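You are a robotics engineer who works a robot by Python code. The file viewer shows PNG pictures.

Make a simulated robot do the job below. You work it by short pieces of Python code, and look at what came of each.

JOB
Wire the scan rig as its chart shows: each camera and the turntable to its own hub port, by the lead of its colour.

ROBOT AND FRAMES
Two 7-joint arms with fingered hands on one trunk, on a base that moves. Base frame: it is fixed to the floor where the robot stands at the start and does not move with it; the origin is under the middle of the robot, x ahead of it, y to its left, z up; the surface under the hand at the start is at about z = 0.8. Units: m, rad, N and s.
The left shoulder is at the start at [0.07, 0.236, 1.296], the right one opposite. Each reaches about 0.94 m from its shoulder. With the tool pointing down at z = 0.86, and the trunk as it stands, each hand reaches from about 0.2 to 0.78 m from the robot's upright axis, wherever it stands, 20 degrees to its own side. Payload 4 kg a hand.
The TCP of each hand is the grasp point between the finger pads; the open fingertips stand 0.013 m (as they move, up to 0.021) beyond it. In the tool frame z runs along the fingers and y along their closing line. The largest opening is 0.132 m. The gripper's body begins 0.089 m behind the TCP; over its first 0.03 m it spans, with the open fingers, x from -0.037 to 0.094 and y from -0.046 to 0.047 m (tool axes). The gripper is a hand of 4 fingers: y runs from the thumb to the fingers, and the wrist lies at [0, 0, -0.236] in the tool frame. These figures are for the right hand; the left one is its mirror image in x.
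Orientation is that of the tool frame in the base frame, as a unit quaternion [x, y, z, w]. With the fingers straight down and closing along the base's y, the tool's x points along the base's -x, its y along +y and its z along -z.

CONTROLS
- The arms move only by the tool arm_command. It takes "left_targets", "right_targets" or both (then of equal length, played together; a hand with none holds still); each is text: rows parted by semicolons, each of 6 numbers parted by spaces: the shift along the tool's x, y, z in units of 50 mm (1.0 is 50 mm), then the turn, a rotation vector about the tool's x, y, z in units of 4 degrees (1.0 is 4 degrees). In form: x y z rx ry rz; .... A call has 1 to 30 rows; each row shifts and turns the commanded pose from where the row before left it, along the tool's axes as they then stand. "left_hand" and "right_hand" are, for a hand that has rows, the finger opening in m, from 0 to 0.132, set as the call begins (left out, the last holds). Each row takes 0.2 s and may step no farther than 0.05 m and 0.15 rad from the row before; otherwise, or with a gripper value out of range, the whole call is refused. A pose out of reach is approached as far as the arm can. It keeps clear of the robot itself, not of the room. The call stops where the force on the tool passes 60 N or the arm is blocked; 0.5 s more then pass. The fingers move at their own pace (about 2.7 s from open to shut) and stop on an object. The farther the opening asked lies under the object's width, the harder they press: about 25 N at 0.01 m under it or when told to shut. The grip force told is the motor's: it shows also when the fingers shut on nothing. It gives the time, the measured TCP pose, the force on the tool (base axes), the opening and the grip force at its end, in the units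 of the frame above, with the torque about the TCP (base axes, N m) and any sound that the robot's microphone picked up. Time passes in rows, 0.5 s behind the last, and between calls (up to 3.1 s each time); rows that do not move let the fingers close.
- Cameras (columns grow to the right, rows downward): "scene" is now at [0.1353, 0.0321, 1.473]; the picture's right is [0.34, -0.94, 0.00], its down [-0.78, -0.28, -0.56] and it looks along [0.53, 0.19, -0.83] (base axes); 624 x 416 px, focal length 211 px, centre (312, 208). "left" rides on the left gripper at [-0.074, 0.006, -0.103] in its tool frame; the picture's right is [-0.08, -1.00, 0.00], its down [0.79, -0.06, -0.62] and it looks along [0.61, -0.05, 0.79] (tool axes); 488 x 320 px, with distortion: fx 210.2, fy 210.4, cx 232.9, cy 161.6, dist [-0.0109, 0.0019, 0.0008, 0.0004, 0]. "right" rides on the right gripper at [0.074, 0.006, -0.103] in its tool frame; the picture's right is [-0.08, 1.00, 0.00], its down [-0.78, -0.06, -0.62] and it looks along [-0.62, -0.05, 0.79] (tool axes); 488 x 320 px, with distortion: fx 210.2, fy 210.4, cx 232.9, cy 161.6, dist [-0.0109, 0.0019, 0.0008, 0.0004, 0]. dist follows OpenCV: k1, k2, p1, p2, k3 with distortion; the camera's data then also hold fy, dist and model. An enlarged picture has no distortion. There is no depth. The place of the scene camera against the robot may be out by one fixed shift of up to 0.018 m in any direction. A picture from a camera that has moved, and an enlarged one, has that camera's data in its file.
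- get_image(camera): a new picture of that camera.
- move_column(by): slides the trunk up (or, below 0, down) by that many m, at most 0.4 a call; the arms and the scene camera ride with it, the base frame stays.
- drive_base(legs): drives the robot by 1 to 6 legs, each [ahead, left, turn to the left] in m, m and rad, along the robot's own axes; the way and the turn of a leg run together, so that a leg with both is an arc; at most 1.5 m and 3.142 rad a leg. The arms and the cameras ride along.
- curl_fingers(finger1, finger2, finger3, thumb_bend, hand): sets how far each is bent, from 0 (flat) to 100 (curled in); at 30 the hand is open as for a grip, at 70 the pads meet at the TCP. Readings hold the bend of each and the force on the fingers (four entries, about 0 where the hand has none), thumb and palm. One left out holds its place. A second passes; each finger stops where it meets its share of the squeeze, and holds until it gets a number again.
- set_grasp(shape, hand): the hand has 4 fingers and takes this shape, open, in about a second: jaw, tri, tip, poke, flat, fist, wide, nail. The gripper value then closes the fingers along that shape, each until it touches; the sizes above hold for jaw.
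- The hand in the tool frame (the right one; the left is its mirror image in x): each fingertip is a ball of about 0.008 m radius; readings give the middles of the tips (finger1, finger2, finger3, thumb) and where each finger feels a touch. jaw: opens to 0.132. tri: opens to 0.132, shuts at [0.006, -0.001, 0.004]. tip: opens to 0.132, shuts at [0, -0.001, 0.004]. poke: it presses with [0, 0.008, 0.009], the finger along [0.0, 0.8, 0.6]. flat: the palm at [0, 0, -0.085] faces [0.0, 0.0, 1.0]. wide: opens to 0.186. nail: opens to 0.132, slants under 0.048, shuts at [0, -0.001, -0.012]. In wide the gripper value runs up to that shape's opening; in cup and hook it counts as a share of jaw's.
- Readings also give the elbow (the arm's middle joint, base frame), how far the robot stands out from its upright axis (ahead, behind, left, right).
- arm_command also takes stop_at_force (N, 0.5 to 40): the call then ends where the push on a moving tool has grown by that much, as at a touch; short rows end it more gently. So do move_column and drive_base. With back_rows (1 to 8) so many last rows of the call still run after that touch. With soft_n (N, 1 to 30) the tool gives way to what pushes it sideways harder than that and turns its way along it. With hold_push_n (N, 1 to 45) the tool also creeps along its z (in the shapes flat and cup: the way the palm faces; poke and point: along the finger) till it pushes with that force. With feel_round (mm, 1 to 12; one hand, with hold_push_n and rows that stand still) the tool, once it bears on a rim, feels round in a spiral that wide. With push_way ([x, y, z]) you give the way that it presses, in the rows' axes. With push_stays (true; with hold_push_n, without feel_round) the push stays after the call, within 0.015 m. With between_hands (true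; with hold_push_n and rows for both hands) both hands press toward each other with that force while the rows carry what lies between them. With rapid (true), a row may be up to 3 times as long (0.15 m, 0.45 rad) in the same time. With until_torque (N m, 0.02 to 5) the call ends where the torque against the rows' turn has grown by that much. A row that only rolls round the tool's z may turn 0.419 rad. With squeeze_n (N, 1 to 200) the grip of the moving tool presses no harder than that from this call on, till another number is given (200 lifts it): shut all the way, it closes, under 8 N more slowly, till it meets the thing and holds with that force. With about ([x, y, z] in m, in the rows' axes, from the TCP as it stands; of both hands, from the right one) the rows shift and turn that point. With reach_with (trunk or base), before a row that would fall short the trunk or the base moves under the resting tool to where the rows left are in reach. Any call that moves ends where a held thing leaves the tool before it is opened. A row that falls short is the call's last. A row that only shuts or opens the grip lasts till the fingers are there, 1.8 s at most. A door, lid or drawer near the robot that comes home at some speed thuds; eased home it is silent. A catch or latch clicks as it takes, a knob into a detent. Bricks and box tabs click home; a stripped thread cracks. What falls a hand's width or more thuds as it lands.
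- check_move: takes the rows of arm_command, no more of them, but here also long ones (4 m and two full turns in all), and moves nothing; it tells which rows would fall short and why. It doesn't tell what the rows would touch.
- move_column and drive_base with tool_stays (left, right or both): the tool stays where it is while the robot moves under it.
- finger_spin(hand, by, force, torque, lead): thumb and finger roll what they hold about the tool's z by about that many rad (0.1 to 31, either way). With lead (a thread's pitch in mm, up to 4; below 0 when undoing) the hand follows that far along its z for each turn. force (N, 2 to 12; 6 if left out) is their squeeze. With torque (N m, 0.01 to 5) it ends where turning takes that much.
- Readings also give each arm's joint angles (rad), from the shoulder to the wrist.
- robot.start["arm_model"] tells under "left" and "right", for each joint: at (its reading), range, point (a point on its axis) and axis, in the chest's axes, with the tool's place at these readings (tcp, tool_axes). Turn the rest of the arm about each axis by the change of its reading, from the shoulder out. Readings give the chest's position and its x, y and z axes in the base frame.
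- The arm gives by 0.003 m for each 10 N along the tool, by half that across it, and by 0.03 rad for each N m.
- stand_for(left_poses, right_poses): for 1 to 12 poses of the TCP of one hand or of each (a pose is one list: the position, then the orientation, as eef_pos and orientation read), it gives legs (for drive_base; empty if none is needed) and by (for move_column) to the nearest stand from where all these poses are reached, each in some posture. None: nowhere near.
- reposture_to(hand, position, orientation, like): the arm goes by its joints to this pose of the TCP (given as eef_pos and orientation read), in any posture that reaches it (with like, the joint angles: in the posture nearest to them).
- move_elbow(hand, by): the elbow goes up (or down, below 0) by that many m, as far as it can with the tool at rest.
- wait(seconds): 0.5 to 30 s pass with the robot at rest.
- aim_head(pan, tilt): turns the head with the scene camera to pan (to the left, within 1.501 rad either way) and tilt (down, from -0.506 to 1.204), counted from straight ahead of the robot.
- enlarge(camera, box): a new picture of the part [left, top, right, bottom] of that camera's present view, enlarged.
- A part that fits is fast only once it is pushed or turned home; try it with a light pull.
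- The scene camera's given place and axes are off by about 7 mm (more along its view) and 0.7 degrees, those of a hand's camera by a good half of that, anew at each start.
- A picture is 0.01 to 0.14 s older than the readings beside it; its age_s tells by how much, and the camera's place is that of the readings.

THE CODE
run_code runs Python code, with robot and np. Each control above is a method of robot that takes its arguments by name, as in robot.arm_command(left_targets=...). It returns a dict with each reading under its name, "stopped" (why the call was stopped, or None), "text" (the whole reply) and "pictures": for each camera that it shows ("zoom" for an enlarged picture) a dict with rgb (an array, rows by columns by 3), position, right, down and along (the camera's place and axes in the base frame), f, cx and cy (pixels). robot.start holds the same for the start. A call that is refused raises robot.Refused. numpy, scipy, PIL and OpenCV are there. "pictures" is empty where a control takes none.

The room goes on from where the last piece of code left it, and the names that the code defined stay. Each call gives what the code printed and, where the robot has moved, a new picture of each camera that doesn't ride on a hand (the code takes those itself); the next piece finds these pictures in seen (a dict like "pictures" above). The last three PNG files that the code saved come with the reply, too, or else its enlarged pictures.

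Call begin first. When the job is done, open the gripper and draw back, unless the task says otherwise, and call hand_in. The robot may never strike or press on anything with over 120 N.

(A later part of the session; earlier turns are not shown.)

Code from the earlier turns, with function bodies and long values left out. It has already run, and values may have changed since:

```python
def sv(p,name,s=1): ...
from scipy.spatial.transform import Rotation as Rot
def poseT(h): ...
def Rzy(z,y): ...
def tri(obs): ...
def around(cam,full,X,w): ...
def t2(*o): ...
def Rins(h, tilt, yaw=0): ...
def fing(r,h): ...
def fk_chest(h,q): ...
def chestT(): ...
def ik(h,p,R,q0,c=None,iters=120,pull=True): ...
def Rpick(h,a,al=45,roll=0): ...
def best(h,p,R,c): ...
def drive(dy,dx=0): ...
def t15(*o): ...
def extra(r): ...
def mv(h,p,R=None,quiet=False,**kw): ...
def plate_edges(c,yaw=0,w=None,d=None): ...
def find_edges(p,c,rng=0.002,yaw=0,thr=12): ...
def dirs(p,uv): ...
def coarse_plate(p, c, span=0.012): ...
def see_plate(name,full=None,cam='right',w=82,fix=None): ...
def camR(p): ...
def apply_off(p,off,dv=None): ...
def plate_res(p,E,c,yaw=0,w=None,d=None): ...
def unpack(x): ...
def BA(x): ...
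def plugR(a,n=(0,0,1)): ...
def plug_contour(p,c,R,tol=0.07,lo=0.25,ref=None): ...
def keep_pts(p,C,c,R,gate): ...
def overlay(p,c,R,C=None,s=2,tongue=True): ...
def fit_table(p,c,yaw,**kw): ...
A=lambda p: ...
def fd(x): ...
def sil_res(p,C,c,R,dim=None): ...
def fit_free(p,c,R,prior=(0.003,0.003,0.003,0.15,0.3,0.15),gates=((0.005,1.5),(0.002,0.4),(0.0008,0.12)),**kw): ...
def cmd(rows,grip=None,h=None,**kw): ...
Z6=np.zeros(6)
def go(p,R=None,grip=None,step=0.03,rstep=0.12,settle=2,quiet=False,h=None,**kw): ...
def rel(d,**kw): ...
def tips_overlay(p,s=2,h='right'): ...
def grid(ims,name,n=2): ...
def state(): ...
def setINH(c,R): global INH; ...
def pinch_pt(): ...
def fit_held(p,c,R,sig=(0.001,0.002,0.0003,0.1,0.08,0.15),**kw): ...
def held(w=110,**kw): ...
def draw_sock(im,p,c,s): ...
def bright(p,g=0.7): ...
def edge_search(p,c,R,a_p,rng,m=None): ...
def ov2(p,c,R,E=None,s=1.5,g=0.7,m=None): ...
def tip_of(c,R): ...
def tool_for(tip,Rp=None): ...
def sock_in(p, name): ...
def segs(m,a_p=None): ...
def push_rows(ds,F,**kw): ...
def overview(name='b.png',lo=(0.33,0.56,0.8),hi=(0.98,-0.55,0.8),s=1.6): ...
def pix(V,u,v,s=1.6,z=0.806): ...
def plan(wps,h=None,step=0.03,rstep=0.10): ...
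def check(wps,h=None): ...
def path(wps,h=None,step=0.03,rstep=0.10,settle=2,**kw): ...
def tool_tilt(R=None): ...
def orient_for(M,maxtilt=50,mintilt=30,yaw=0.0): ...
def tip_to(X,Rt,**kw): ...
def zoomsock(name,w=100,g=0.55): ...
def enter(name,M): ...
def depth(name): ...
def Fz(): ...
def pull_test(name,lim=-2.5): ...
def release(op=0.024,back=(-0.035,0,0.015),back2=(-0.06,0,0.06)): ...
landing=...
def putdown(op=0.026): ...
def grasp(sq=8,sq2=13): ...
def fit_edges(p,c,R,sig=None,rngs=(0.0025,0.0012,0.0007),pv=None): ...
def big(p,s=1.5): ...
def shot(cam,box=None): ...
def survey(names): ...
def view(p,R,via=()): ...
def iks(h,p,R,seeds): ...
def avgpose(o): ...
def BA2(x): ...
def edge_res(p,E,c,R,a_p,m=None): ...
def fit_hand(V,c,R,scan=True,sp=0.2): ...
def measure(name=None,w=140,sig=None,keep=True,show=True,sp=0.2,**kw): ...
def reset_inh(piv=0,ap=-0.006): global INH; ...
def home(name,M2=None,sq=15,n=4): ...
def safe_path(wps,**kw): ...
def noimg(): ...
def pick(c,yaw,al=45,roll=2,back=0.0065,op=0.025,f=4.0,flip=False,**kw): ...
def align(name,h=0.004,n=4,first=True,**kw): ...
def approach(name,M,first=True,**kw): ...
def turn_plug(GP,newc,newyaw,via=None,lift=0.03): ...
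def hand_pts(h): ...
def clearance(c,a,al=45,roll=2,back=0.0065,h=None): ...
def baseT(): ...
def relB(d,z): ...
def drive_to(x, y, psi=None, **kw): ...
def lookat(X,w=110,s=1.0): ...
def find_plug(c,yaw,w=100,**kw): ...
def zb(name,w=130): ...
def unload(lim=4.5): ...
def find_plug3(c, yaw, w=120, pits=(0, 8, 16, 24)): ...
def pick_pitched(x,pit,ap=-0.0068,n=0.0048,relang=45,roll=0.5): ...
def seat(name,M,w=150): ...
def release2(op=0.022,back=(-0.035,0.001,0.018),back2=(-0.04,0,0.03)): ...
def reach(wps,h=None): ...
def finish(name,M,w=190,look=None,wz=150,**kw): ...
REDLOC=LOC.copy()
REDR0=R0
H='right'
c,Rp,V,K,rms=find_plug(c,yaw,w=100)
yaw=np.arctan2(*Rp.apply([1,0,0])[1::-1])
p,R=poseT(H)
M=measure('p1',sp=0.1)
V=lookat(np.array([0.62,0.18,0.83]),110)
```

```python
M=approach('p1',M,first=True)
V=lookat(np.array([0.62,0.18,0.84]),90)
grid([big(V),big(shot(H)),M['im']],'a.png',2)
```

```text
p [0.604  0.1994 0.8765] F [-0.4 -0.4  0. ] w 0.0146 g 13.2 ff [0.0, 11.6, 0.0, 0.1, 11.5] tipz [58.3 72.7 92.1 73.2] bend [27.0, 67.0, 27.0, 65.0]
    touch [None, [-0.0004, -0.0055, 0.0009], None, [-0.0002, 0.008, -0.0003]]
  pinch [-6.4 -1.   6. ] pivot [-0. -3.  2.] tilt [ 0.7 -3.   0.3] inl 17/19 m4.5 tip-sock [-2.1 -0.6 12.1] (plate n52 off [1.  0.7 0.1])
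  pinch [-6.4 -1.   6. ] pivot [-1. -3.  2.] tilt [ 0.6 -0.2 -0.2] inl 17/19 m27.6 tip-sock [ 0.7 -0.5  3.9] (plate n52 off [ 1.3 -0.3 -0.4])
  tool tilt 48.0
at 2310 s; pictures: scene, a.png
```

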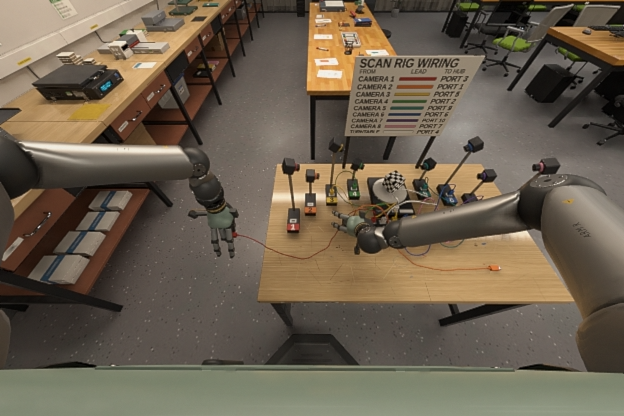

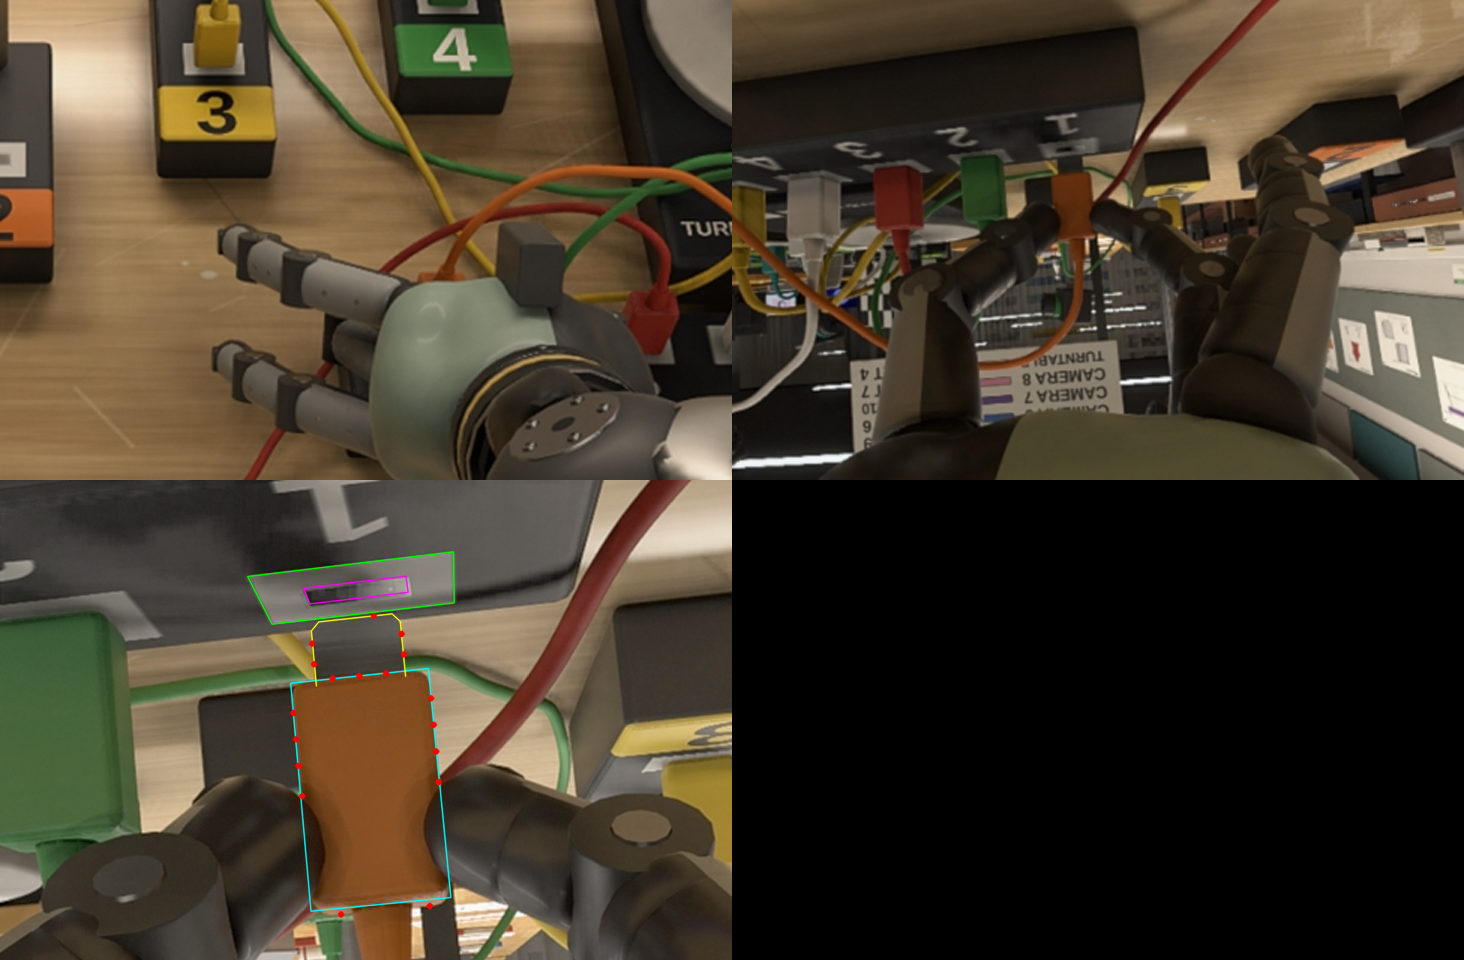

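```python
ok=finish('p1',M,look='p2',wz=190)
```

```text
!! stopped in row 6 (right hand): the force on the tool changed by as much as was asked; the commanded pose now lies on the row's line, as far along as the tool got
  p [0.6045 0.1995 0.8618] F [ 0.5 -0.4  0.5] w 0.0145 g 12.6 ff [0.0, 11.5, 0.0, 0.0, 11.9] tipz [43.5 58.2 78.8 58.5] bend [27.0, 67.0, 27.0, 65.0]
    touch [None, [-0.0008, -0.0048, 0.001], None, [-0.0004, 0.0077, -0.0003]]
  pinch [-6.5 -1.1  6.1] pivot [-1. -2.  2.] tilt [ 0.2  1.3 -0. ] inl 11/13 m0.0 tip-sock [ 0.6  0.7 -1.5] (plate n45 off [ 1.3 -0.3 -0.6])
  plumb [ 0.4 -0.7  0. ]
  !! heard: snap
  p [0.6056 0.1996 0.8548] F [-0.9 -1.8  8.4] w 0.0146 g 15.0 ff [0.0, 14.2, 0.1, 0.0, 16.4] tipz [36.7 50.3 72.1 51.5] bend [27.0, 67.0, 27.0, 65.0]
    touch [None, [-0.0003, -0.004, -0.0018], None, [0.0001, 0.0073, -0.0002]]
  p [0.6057 0.1992 0.8534] F [-1.9 -1.1 14.4] w 0.0149 g 15.0 ff [0.0, 15.2, 0.0, 0.0, 16.9] tipz [35.3 50.9 70.8 50.1] bend [27.0, 67.0, 27.0, 65.0]
    touch [None, [0.0003, -0.0039, 0.0002], None, [-0.0003, 0.0078, -0.0003]]
snap True
  p [0.6045 0.1993 0.8539] F [-1.5 -1.   3.6] w 0.0148 g 15.1 ff [0.0, 14.5, 0.0, 0.1, 15.6] tipz [35.7 51.3 71.1 50.6] bend [27.0, 67.0, 27.0, 65.0]
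    touch [None, [0.0006, -0.0055, -0.001], None, [-0.0005, 0.0066, -0.0002]]
  p [0.6063 0.2006 0.8527] F [-0.2 -0.1  0.4] w 0.023 g 0.1 ff [0.0, 0.1, 0.1, 0.1, 0.1] tipz [46.8 49.9 80.7 48.9] bend [2.0, 63.0, 2.0, 63.0]
  p [0.5691 0.2005 0.8703] F [ 0.2 -0.1  0.8] w 0.0231 g 0.2 ff [0.0, 0.1, 0.0, 0.1, 0.0] tipz [64.2 67.5 98.1 66.6] bend [2.0, 63.0, 1.0, 63.0]
  p [0.5299 0.1999 0.9013] F [-0.4 -0.5 -0.5] w 0.0231 g 0.2 ff [0.0, 0.0, 0.0, 0.0, 0.0] tipz [ 95.1  98.5 129.   97.6] bend [2.0, 63.0, 1.0, 63.0]
at 2326 s; pictures: scene, a.png
```

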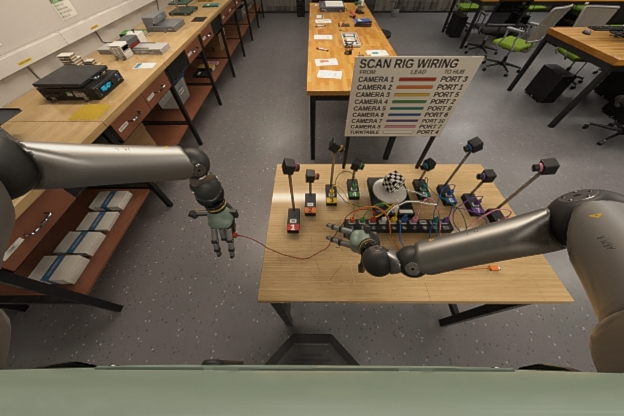

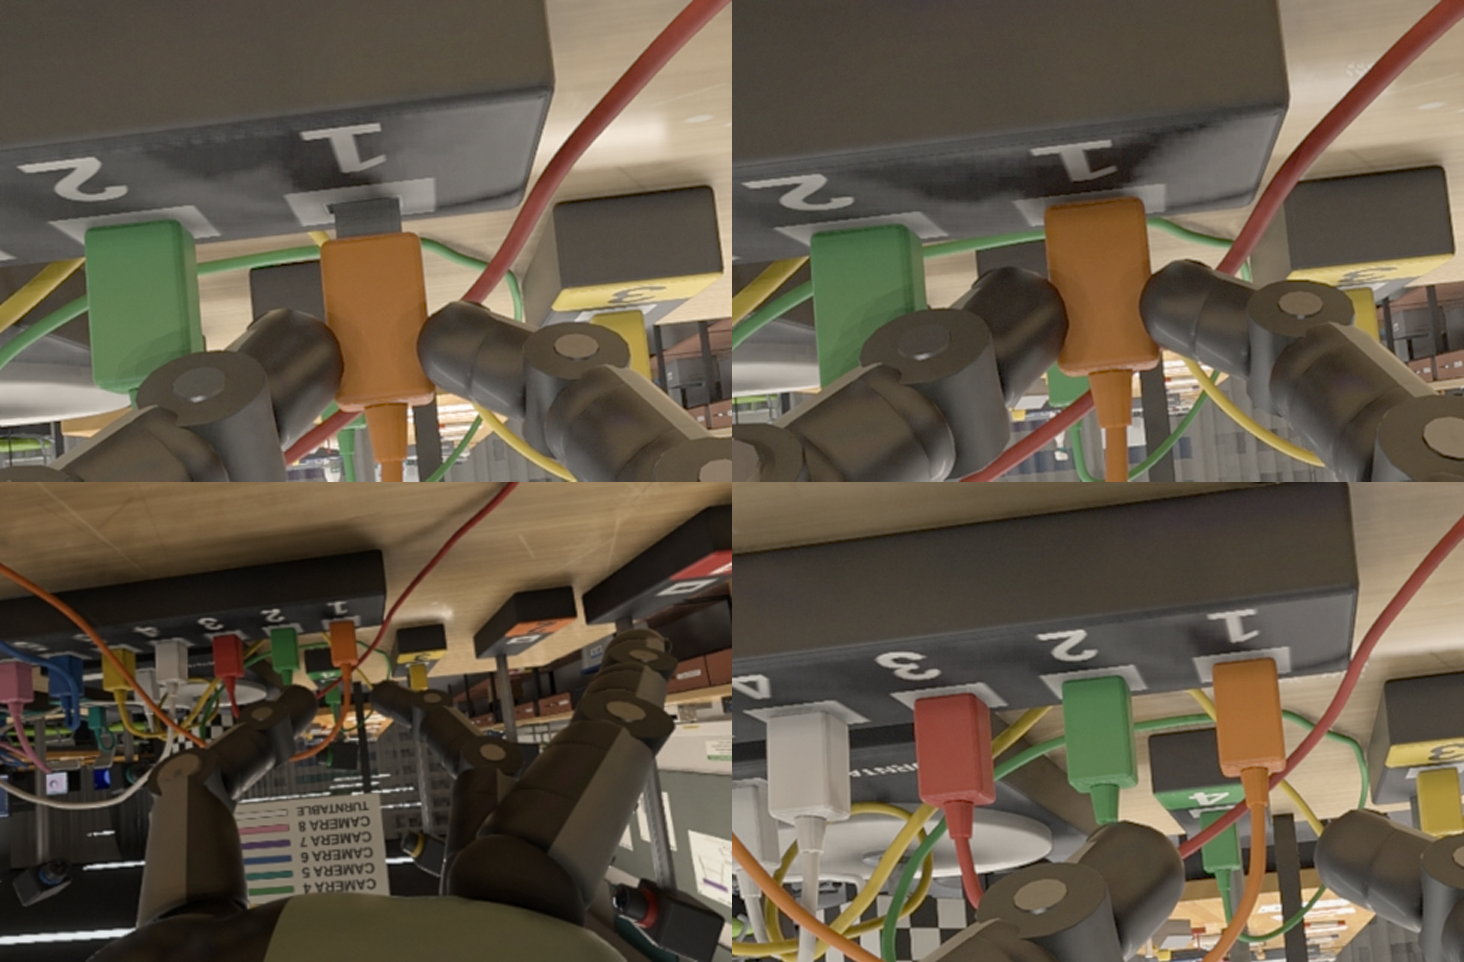

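```python
safe_path([(np.array([0.46,0.18,0.98]),Rins(H,35,0)),(np.array([0.46,0.0,1.08]),Rins(H,25,0)),(relB((0.48,-0.46),1.16),Rins(H,25,0))],step=0.02,rstep=0.08,stop_at_force=5); state()
H='left'; state()
Rz=Rot.from_rotvec([0,0,np.deg2rad(12)]); R1=Rz*REDR0; p1=np.array([0.385,0.515,0.806])+Rz.apply(REDLOC)
safe_path([(np.array([0.40,0.61,0.89]),R1),(p1+[0,0.01,0.03],R1),(p1+[0,0,0.006],R1)],step=0.01,rstep=0.08,stop_at_force=3); state()
OV=overview('b.png'); sv(shot(H),'a.png',1.5)
```

```text
t 2345.2 right T [ 0.4898 -0.0977  1.1616] y [-0.007  1.     0.001] z [ 0.42   0.004 -0.908] F [-0.2  0.6 -0.1] w 0.0232 g 0.0 stop None
   q [1.241, 1.583, -1.061, 2.114, -1.344, -0.12, 0.517] elbow [ 0.1  -0.22  1.4 ]
  p [ 0.4898 -0.0977  1.1616] F [-0.2  0.6 -0.1] w 0.0232 g 0.0 ff [0.1, 0.0, 0.1, 0.0, 0.0] tipz [362.5 356.8 381.4 358. ] bend [2.0, 63.0, 1.0, 63.0]
  p [0.5155 0.6483 0.9056] F [ 0.4  0.7 -1.1] w 0.0129 g 6.7 ff [0.0, 6.6, 0.0, 0.0, 6.7] tipz [105.4 100.6 108.3  99.8] bend [27.0, 66.0, 18.0, 66.0]
    touch [None, [0.0011, -0.0049, -0.0001], None, [0.0002, 0.0077, -0.001]]
t 2355.6 left T [0.3837 0.5171 0.8202] y [-0.978 -0.195  0.068] z [-0.067 -0.013 -0.998] F [ 0.2 -0.1  0. ] w 0.0129 g 6.9 stop None
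   q [1.26, 0.548, -2.079, 1.782, -0.967, -0.328, -0.194] elbow [0.37 0.76 1.29]
  p [0.3837 0.5171 0.8202] F [ 0.2 -0.1  0. ] w 0.0129 g 6.9 ff [0.0, 6.6, 0.0, 0.0, 6.5] tipz [20.5 15.3 23.5 14.3] bend [27.0, 66.0, 18.0, 66.0]
    touch [None, [0.001, -0.0048, 0.0], None, [0.0001, 0.0083, -0.0004]]
at 2356 s; pictures: scene, b.png, a.png
```

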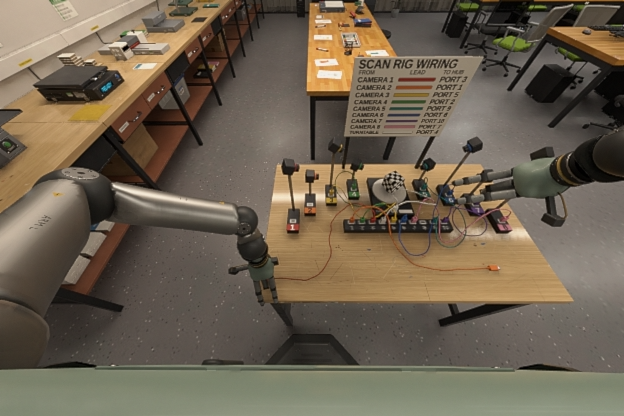

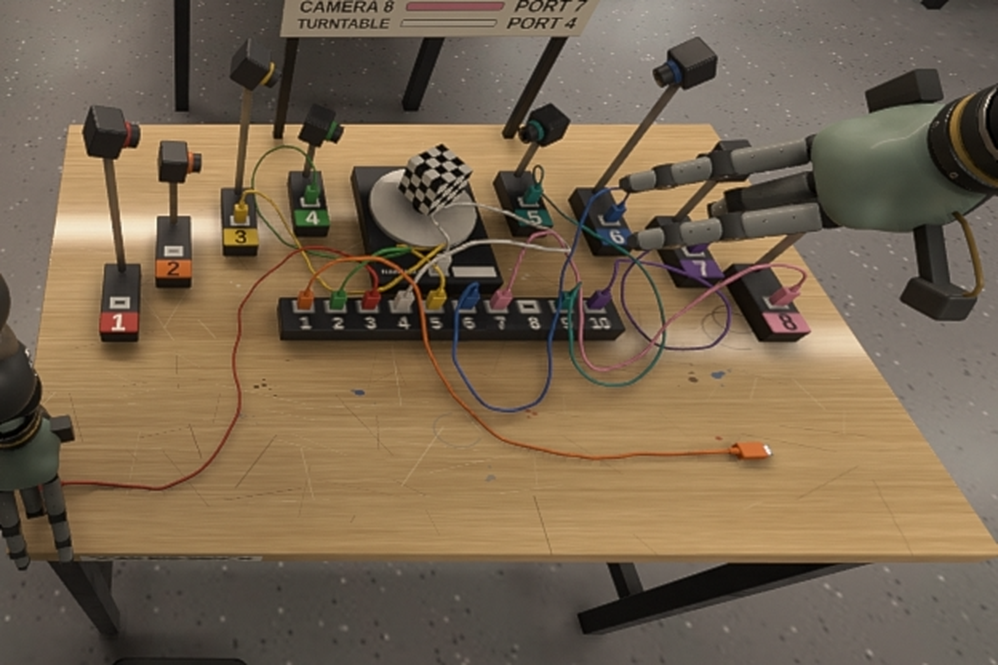

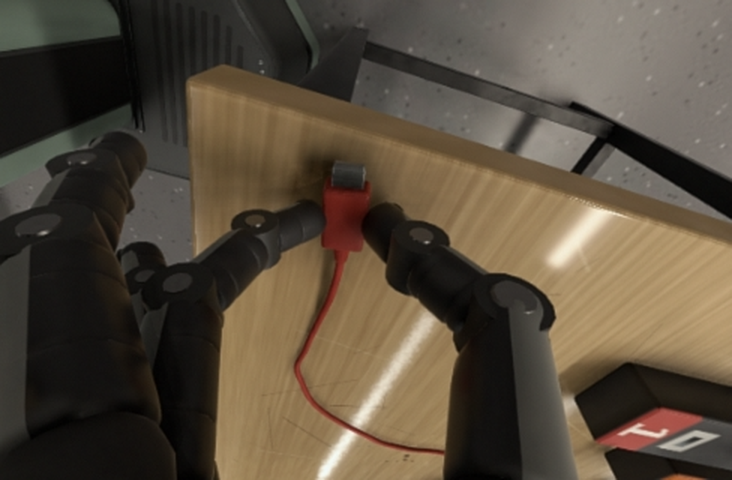

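```python
rel([0,-0.025,0],step=0.006,settle=1,quiet=True)
rel([0,0,-0.008],step=0.001,settle=0,stop_at_force=2.5,quiet=True); state()
cmd([Z6]*5,grip=0.026); rel([0,0,0.07],step=0.015,quiet=True); state()
c,Rp,V,K,rms=find_plug(np.array([0.385,0.49,0.806]),np.deg2rad(102),w=100); yaw=np.arctan2(*Rp.apply([1,0,0])[1::-1]); print(c,np.rad2deg(yaw),len(K),rms)
RED=(c.copy(),yaw)
grid([ov2(V,c,Rp,K),big(shot(H))],'a.png',2)
print(pix(OV,750,450),pix(OV,768,451))
```

```text
!! stopped in row 6 (left hand): the force on the tool changed by as much as was asked; the commanded pose now lies on the row's line, as far along as the tool got
  p [0.3854 0.492  0.8178] F [-0.  -0.4  0. ] w 0.014 g 7.0 ff [0.1, 7.2, 0.1, 0.0, 7.3] tipz [18.  12.9 21.  11.9] bend [27.0, 67.0, 18.0, 65.0]
    touch [None, [0.0012, -0.0058, -0.0003], None, [-0.0006, 0.0064, -0.0003]]
  p [0.3852 0.4916 0.8865] F [ 0.7 -0.7  0.2] w 0.0257 g 0.1 ff [0.0, 0.2, 0.0, 0.1, 0.0] tipz [105.7  82.9 104.8  80.9] bend [0.0, 62.0, 2.0, 62.0]
[0.3831 0.491  0.806 ] 87.37258189495444 23 0.0922528261436753
[ 0.4262 -0.318   0.806 ] [ 0.4251 -0.3387  0.806 ]
at 2362 s; pictures: scene, a.png
```

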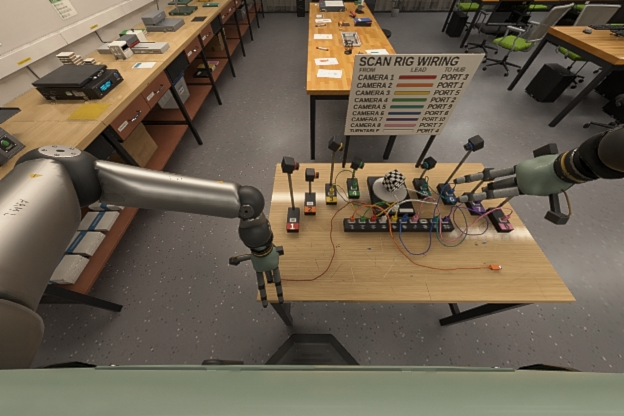

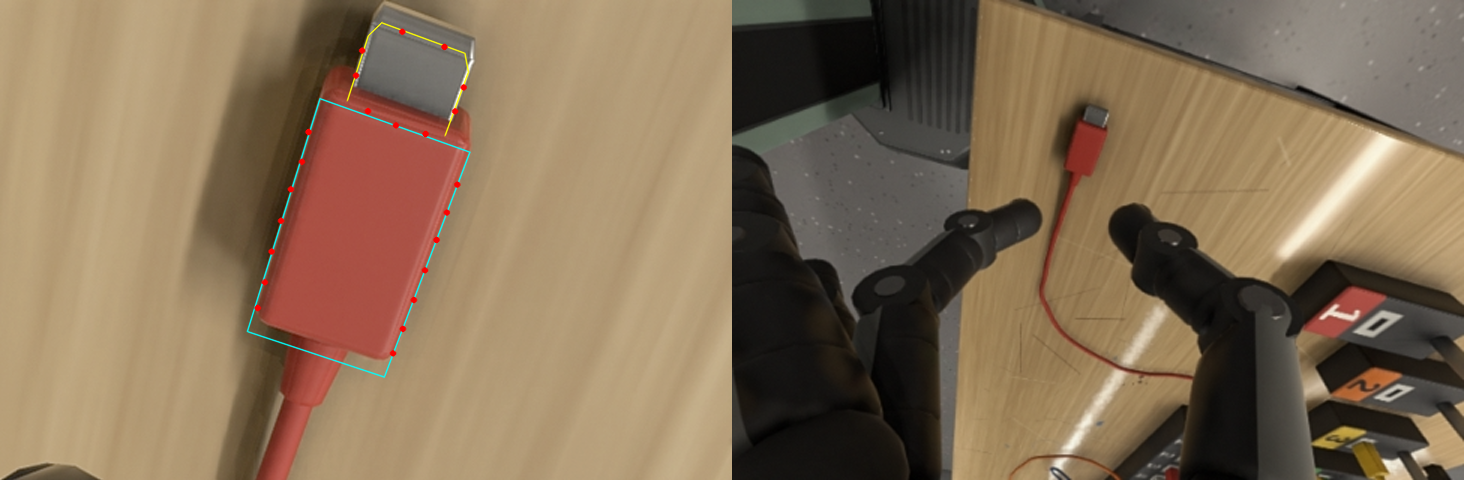

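```python
safe_path([(np.array([0.40,0.52,1.0]),Rins(H,0,-60)),(relB((0.46,0.25),1.10),Rins(H,10,0))],step=0.025,rstep=0.1,stop_at_force=5); state()
drive_to(0.01,-0.20,psi=0.0); print(baseT())
OV=overview('b.png')
```

```text
t 2373.7 left T [0.4676 0.6114 1.0998] y [ 0.002 -1.    -0.003] z [ 0.175  0.003 -0.985] F [ 0.4 -0.3  0.4] w 0.0257 g 0.0 stop None
   q [1.997, 0.932, -2.035, 2.236, -1.276, -0.045, 1.264] elbow [0.29 0.86 1.48]
  p [0.4676 0.6114 1.0998] F [ 0.4 -0.3  0.4] w 0.0257 g 0.0 ff [0.0, 0.0, 0.2, 0.1, 0.0] tipz [306.3 294.7 314.8 295.8] bend [0.0, 62.0, 1.0, 62.0]
base (array([ 0.0107, -0.1965]), 0.0030000000000000027) None [0.51, 0.288, 0.572, 0.654]
(array([ 0.0107, -0.1965]), 0.0030000000000000027)
at 2378 s; pictures: scene, b.png
```

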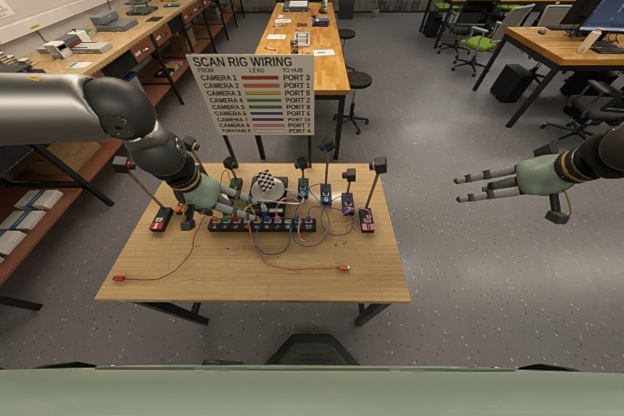

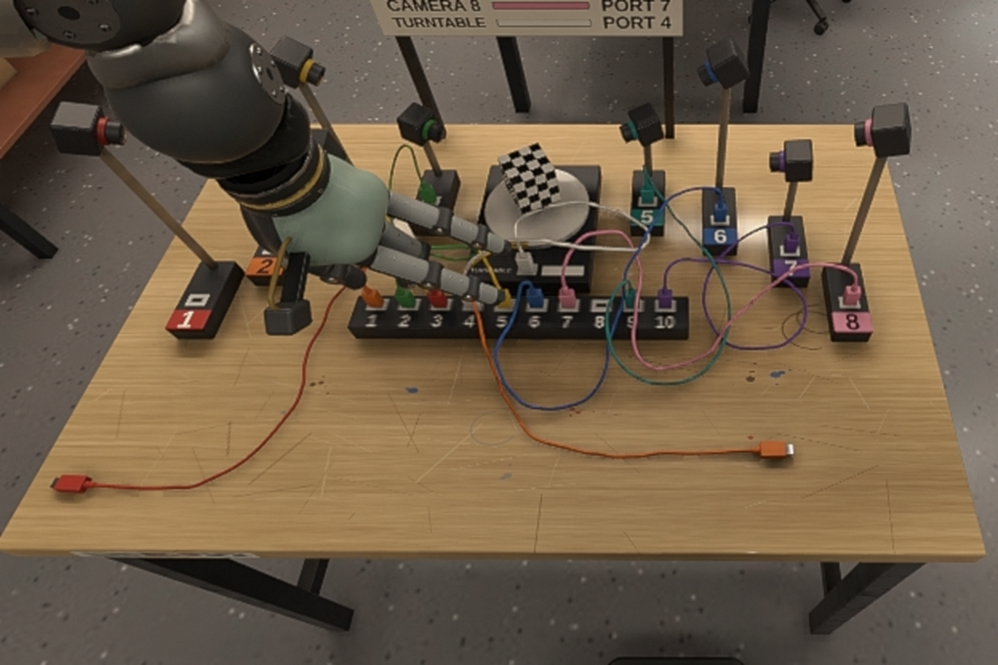

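```python
c=pix(OV,774,450); t=pix(OV,792,450); yaw=np.arctan2(*(t-c)[1::-1]); print(c,np.rad2deg(yaw))
a=np.array([np.cos(yaw),np.sin(yaw),0]); Rg=Rpick(H,a,45,1.0)
wps=[(np.array([0.43,-0.10,1.04]),Rins(H,0,35)),(np.array([0.425,-0.24,0.98]),Rpick(H,a,15,0)),(np.r_[(c-0.016*a)[:2],0.90],Rg)]
safe_path(wps,step=0.025,rstep=0.1,stop_at_force=5); state()
c,Rp,V,K,rms=find_plug(c,yaw,w=100); yaw=np.arctan2(*Rp.apply([1,0,0])[1::-1]); print(c,np.rad2deg(yaw),len(K),rms)
grid([ov2(V,c,Rp,K),landing(shot(H),c,Rp,al=45,roll=1,back=0.0065)],'a.png',2)
```

```text
[ 0.427  -0.3103  0.806 ] -89.68213007324441
t 2395.0 left T [ 0.4284 -0.2949  0.8992] y [1.    0.006 0.015] z [ 0.015 -0.705 -0.709] F [ 0.6 -0.1 -0.8] w 0.0258 g 0.1 stop None
   q [0.883, 0.51, -1.539, 1.712, -0.613, -0.171, 2.381] elbow [0.32 0.19 1.19]
  p [ 0.4284 -0.2949  0.8992] F [ 0.6 -0.1 -0.8] w 0.0258 g 0.1 ff [0.0, 0.0, 0.0, 0.1, 0.0] tipz [124.5  96.1  92.7  96.4] bend [0.0, 62.0, 1.0, 62.0]
[ 0.4309 -0.3077  0.806 ] -88.77757821590356 25 0.10740351282080736
at 2395 s; pictures: scene, a.png
```

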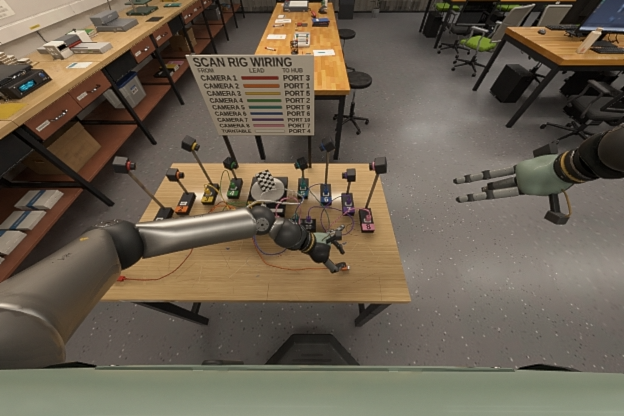

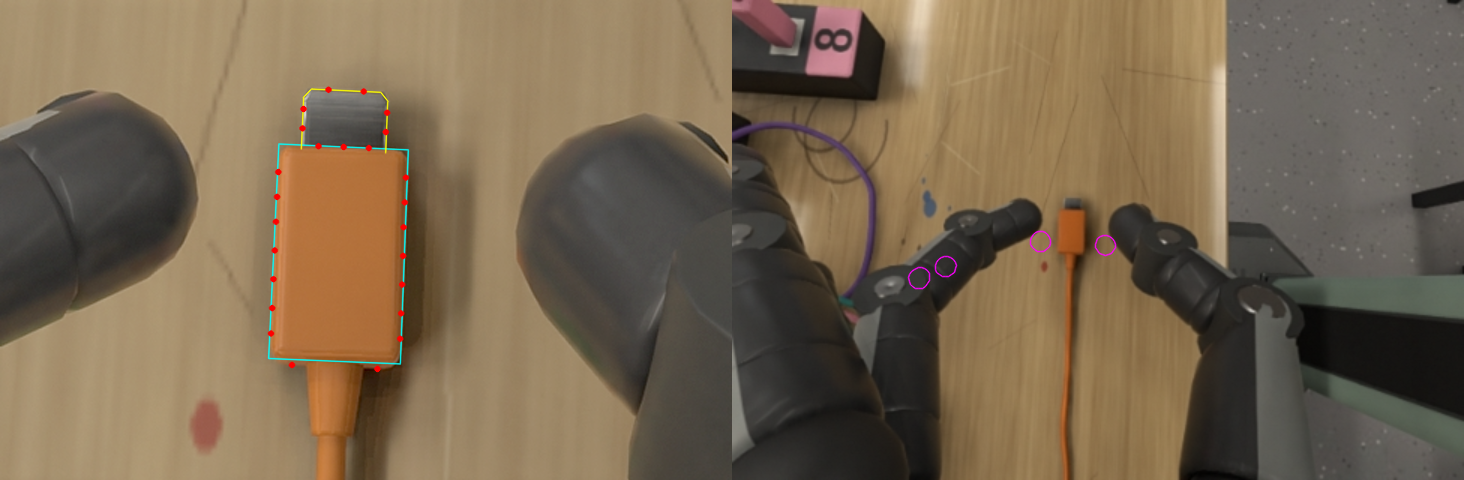

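```python
GP=pick(c,yaw,al=45,roll=1.0,op=0.024,f=4.5); M=grasp()
grid([M['im'],big(M['full'])],'a.png',2)
```

```text
plug [ 0.4309 -0.3076  0.806 ] yaw -88.8
  !! stopped in row 9 (left hand): the force on the tool changed by as much as was asked; the commanded pose now lies on the row's line, as far along as the tool got
  p [ 0.4324 -0.2975  0.8139] F [ 1.1 -0.8  0.5] w 0.0242 g 0.0 ff [0.0, 0.1, 0.1, 0.1, 0.4] tipz [39.4 10.6  7.4 10.5] bend [0.0, 63.0, 1.0, 63.0]
    touch [None, None, None, [0.0056, -0.0022, 0.0117]]
  pinch before closing [-5.7  1.3  4.4] rms 0.07
  p [ 0.4331 -0.296   0.8154] F [1.4 0.8 3. ] w 0.0156 g 8.4 ff [0.1, 6.9, 3.6, 0.1, 6.9] tipz [31.6 11.7  5.2 12.4] bend [24.0, 67.0, 9.0, 65.0]
    touch [None, [0.0004, -0.0051, -0.0025], [0.0039, 0.0008, 0.0045], [0.0, 0.0079, -0.0002]]
  p [ 0.4325 -0.2966  0.8347] F [-0.1  0.1 -0.5] w 0.0144 g 5.9 ff [0.0, 4.7, 0.1, 0.1, 4.8] tipz [50.3 30.6 17.8 31.9] bend [25.0, 66.0, 26.0, 65.0]
    touch [None, [-0.0004, -0.0053, -0.0001], None, [0.0002, 0.0077, 0.0013]]
  pinch [-6.1 -0.1  5.7] pivot [-2. -1. -1.] tilt [-70.  -70.6  69. ] inl 17/17 m1.4
  rel. table [-1.3 -0.5 -1.2]
at 2407 s; pictures: scene, a.png
```

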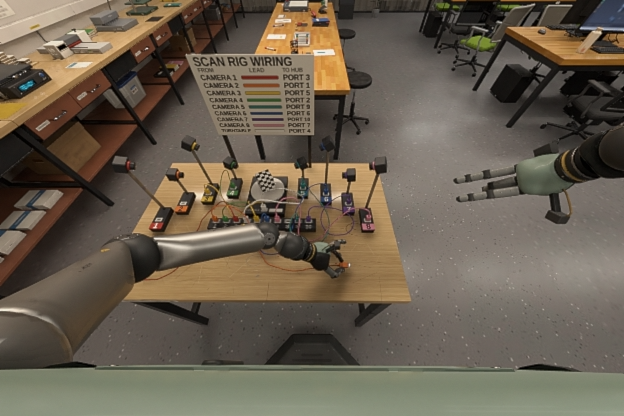

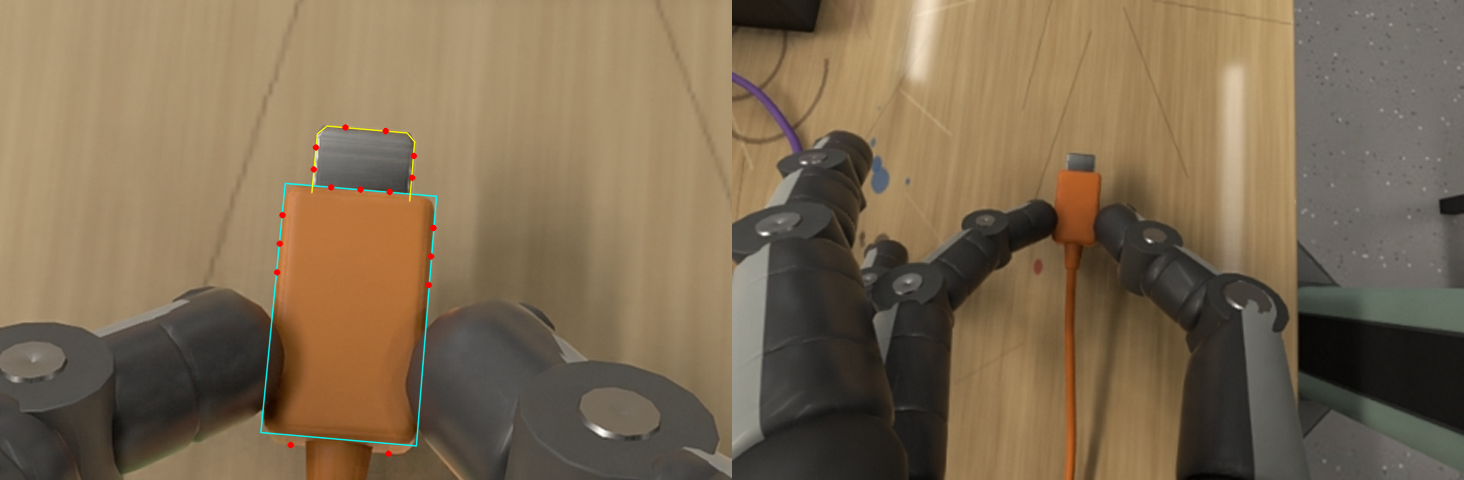

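```python
p,R=poseT(H)
safe_path([(p+[-0.01,0,0.04],R),(np.array([0.40,-0.24,0.94]),Rpick(H,[0,-1,0],12,0)),(np.array([0.40,-0.10,0.95]),Rins(H,0,40)),(np.array([0.42,0.10,0.95]),Rins(H,15,0))],step=0.02,rstep=0.08,stop_at_force=4); state()
OV=overview('b.png'); sv(shot(H),'a.png',1.5)
```

```text
t 2427.4 left T [0.4203 0.1011 0.9508] y [ 0.001 -1.     0.001] z [ 0.262 -0.001 -0.965] F [ 0.2  0.3 -0.4] w 0.0148 g 5.7 stop None
   q [1.609, 1.131, -2.161, 2.246, -0.948, -0.546, 0.96] elbow [0.25 0.35 1.38]
  p [0.4203 0.1011 0.9508] F [ 0.2  0.3 -0.4] w 0.0148 g 5.7 ff [0.0, 5.4, 0.0, 0.0, 5.5] tipz [140.2 145.4 153.3 147.2] bend [25.0, 66.0, 26.0, 65.0]
    touch [None, [-0.0003, -0.0044, -0.0001], None, [0.0014, 0.0076, 0.0009]]
at 2427 s; pictures: scene, b.png, a.png
```

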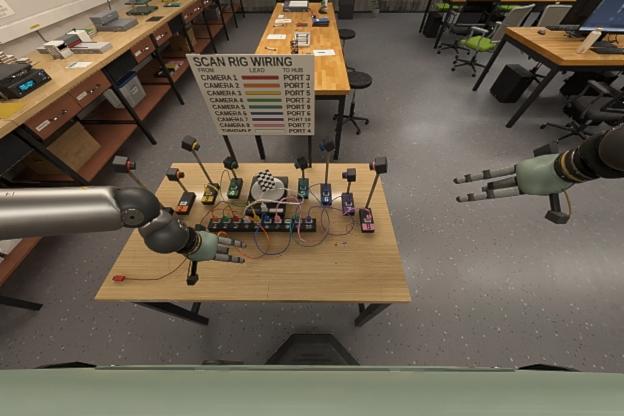

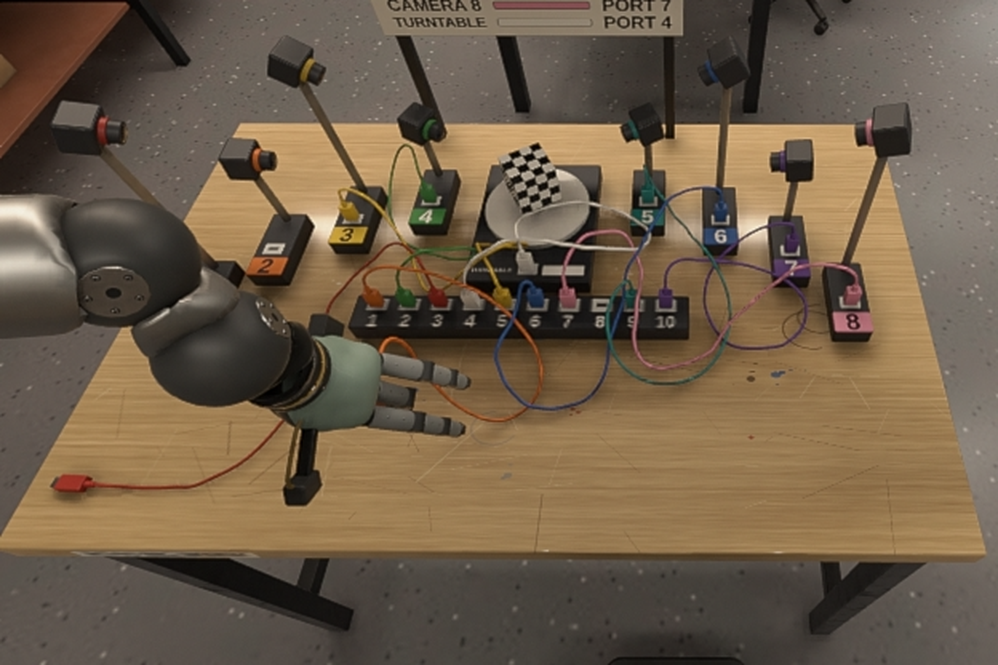

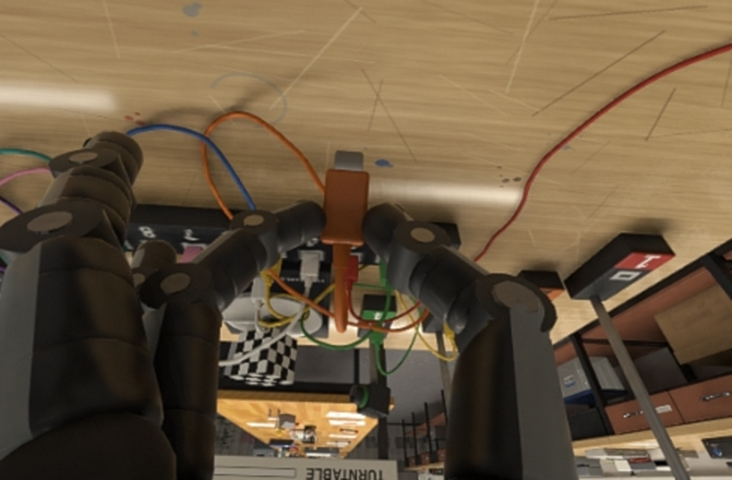

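```python
drive_to(0.01,-0.04,psi=0.0); state()
V1=lookat(np.array([0.52,0.12,0.82]),170)
drive_to(0.01,0.10,psi=0.0); state()
V2=lookat(np.array([0.52,0.2,0.82]),170)
grid([big(V1),big(V2),big(shot(H))],'a.png',2)
```

```text
base (array([ 0.0088, -0.0349]), 0.006000000000000005) None [0.51, 0.288, 0.615, 0.653]
  p [0.4184 0.2573 0.9506] F [ 0.9  0.1 -0.3] w 0.0148 g 6.0 ff [0.0, 5.6, 0.0, 0.0, 5.3] tipz [140.  145.2 153.  147. ] bend [25.0, 66.0, 26.0, 65.0]
    touch [None, [0.0007, -0.0042, -0.0007], None, [-0.0003, 0.0076, 0.0008]]
base (array([0.011 , 0.0991]), 0.007000000000000006) None [0.51, 0.288, 0.618, 0.65]
  p [0.4229 0.3927 0.9505] F [-0.5 -0.7 -0.8] w 0.0148 g 5.8 ff [0.0, 5.5, 0.0, 0.0, 5.3] tipz [140.2 145.1 153.1 146.9] bend [25.0, 66.0, 26.0, 65.0]
    touch [None, [0.0004, -0.0049, -0.0001], None, [0.0, 0.0086, 0.0006]]
at 2432 s; pictures: scene, a.png
```

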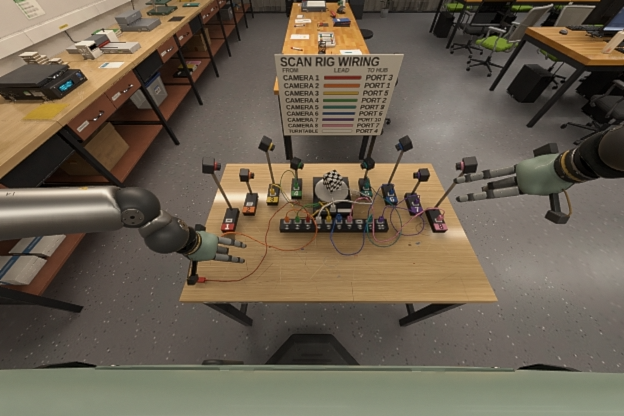

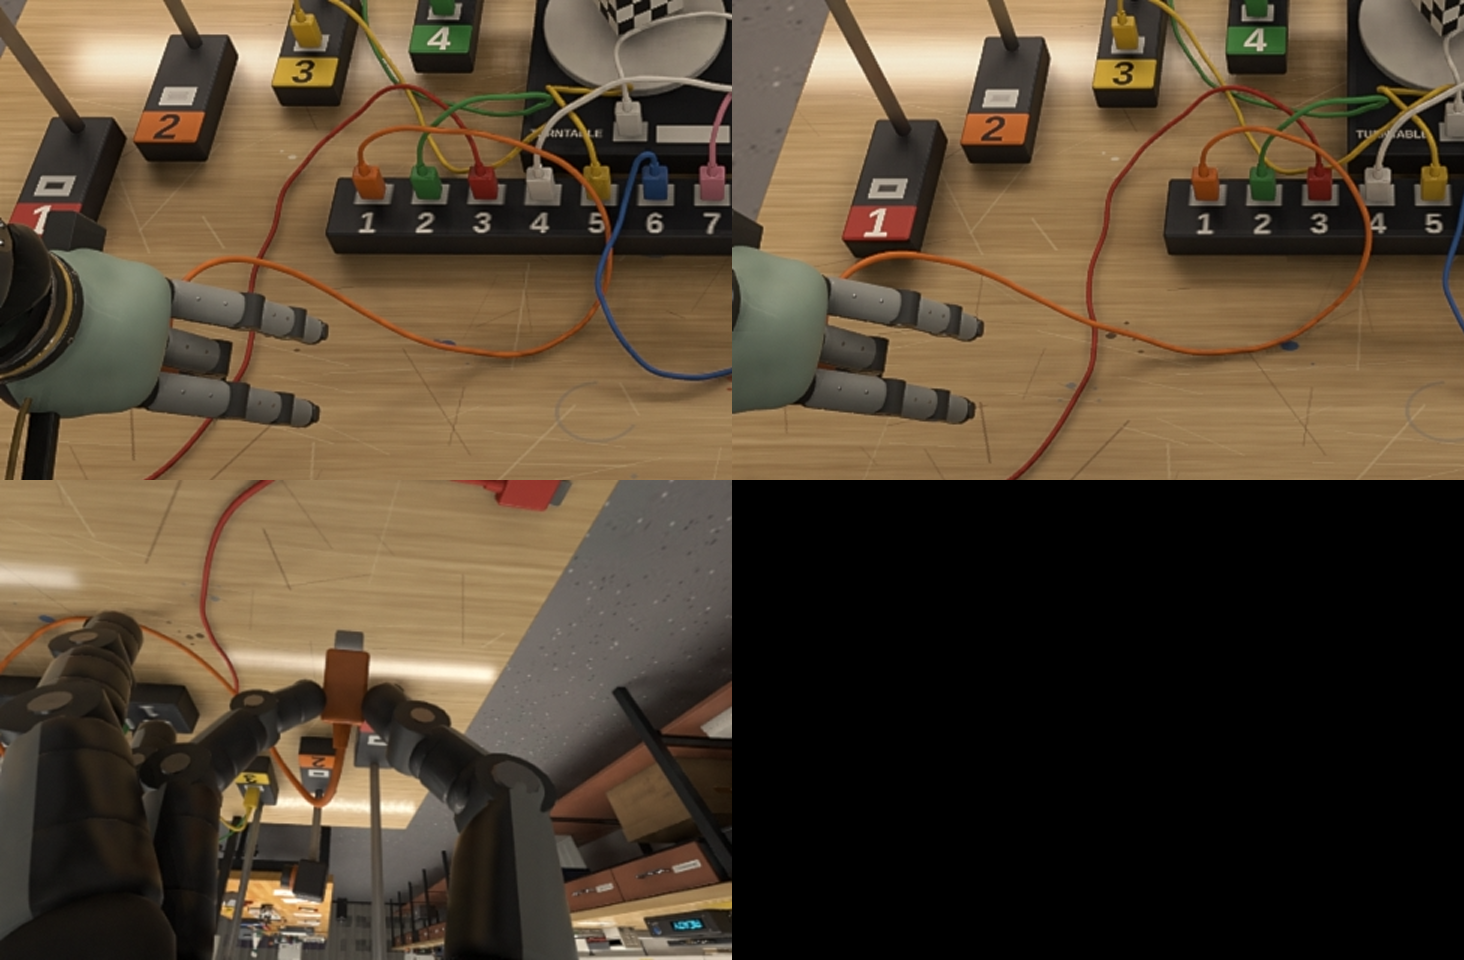

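```python
print(reach([(np.array([0.55,0.36,0.92]),Rins(H,46,0)),(np.array([0.697,0.369,0.852]),Rins(H,49,0))]))
safe_path([(np.array([0.50,0.365,0.93]),Rins(H,40,0)),(np.array([0.60,0.358,0.91]),Rins(H,46,0)),(np.array([0.675,0.358,0.897]),Rins(H,46,0))],step=0.012,rstep=0.08,stop_at_force=3); state()
M=measure('c2',sp=0.1)
V=lookat(np.array([0.66,0.37,0.87]),100)
grid([big(V),big(shot(H)),M['im']],'a.png',2)
```

```text
True
t 2442.7 left T [0.6744 0.3549 0.8968] y [-0.001 -1.    -0.003] z [ 0.722  0.001 -0.692] F [-0.3  0.1 -0.2] w 0.0148 g 6.2 stop None
   q [1.232, 0.81, -1.998, 1.606, -0.134, -0.716, 0.377] elbow [0.32 0.56 1.29]
  p [0.6744 0.3549 0.8968] F [-0.3  0.1 -0.2] w 0.0148 g 6.2 ff [0.0, 5.4, 0.0, 0.0, 5.3] tipz [ 76.4  92.9 110.1  94. ] bend [25.0, 66.0, 26.0, 65.0]
    touch [None, [-0.0002, -0.0053, 0.0002], None, [0.0007, 0.0083, 0.0006]]
  pinch [-6.5  0.1  5.7] pivot [-0. -1. -1.] tilt [-1.1  0.1 -1.6] inl 15/17 m1.7 tip-sock [-20.  -13.7  32.6] (plate n0 off [0. 0. 0.])
at 2443 s; pictures: scene, a.png
```

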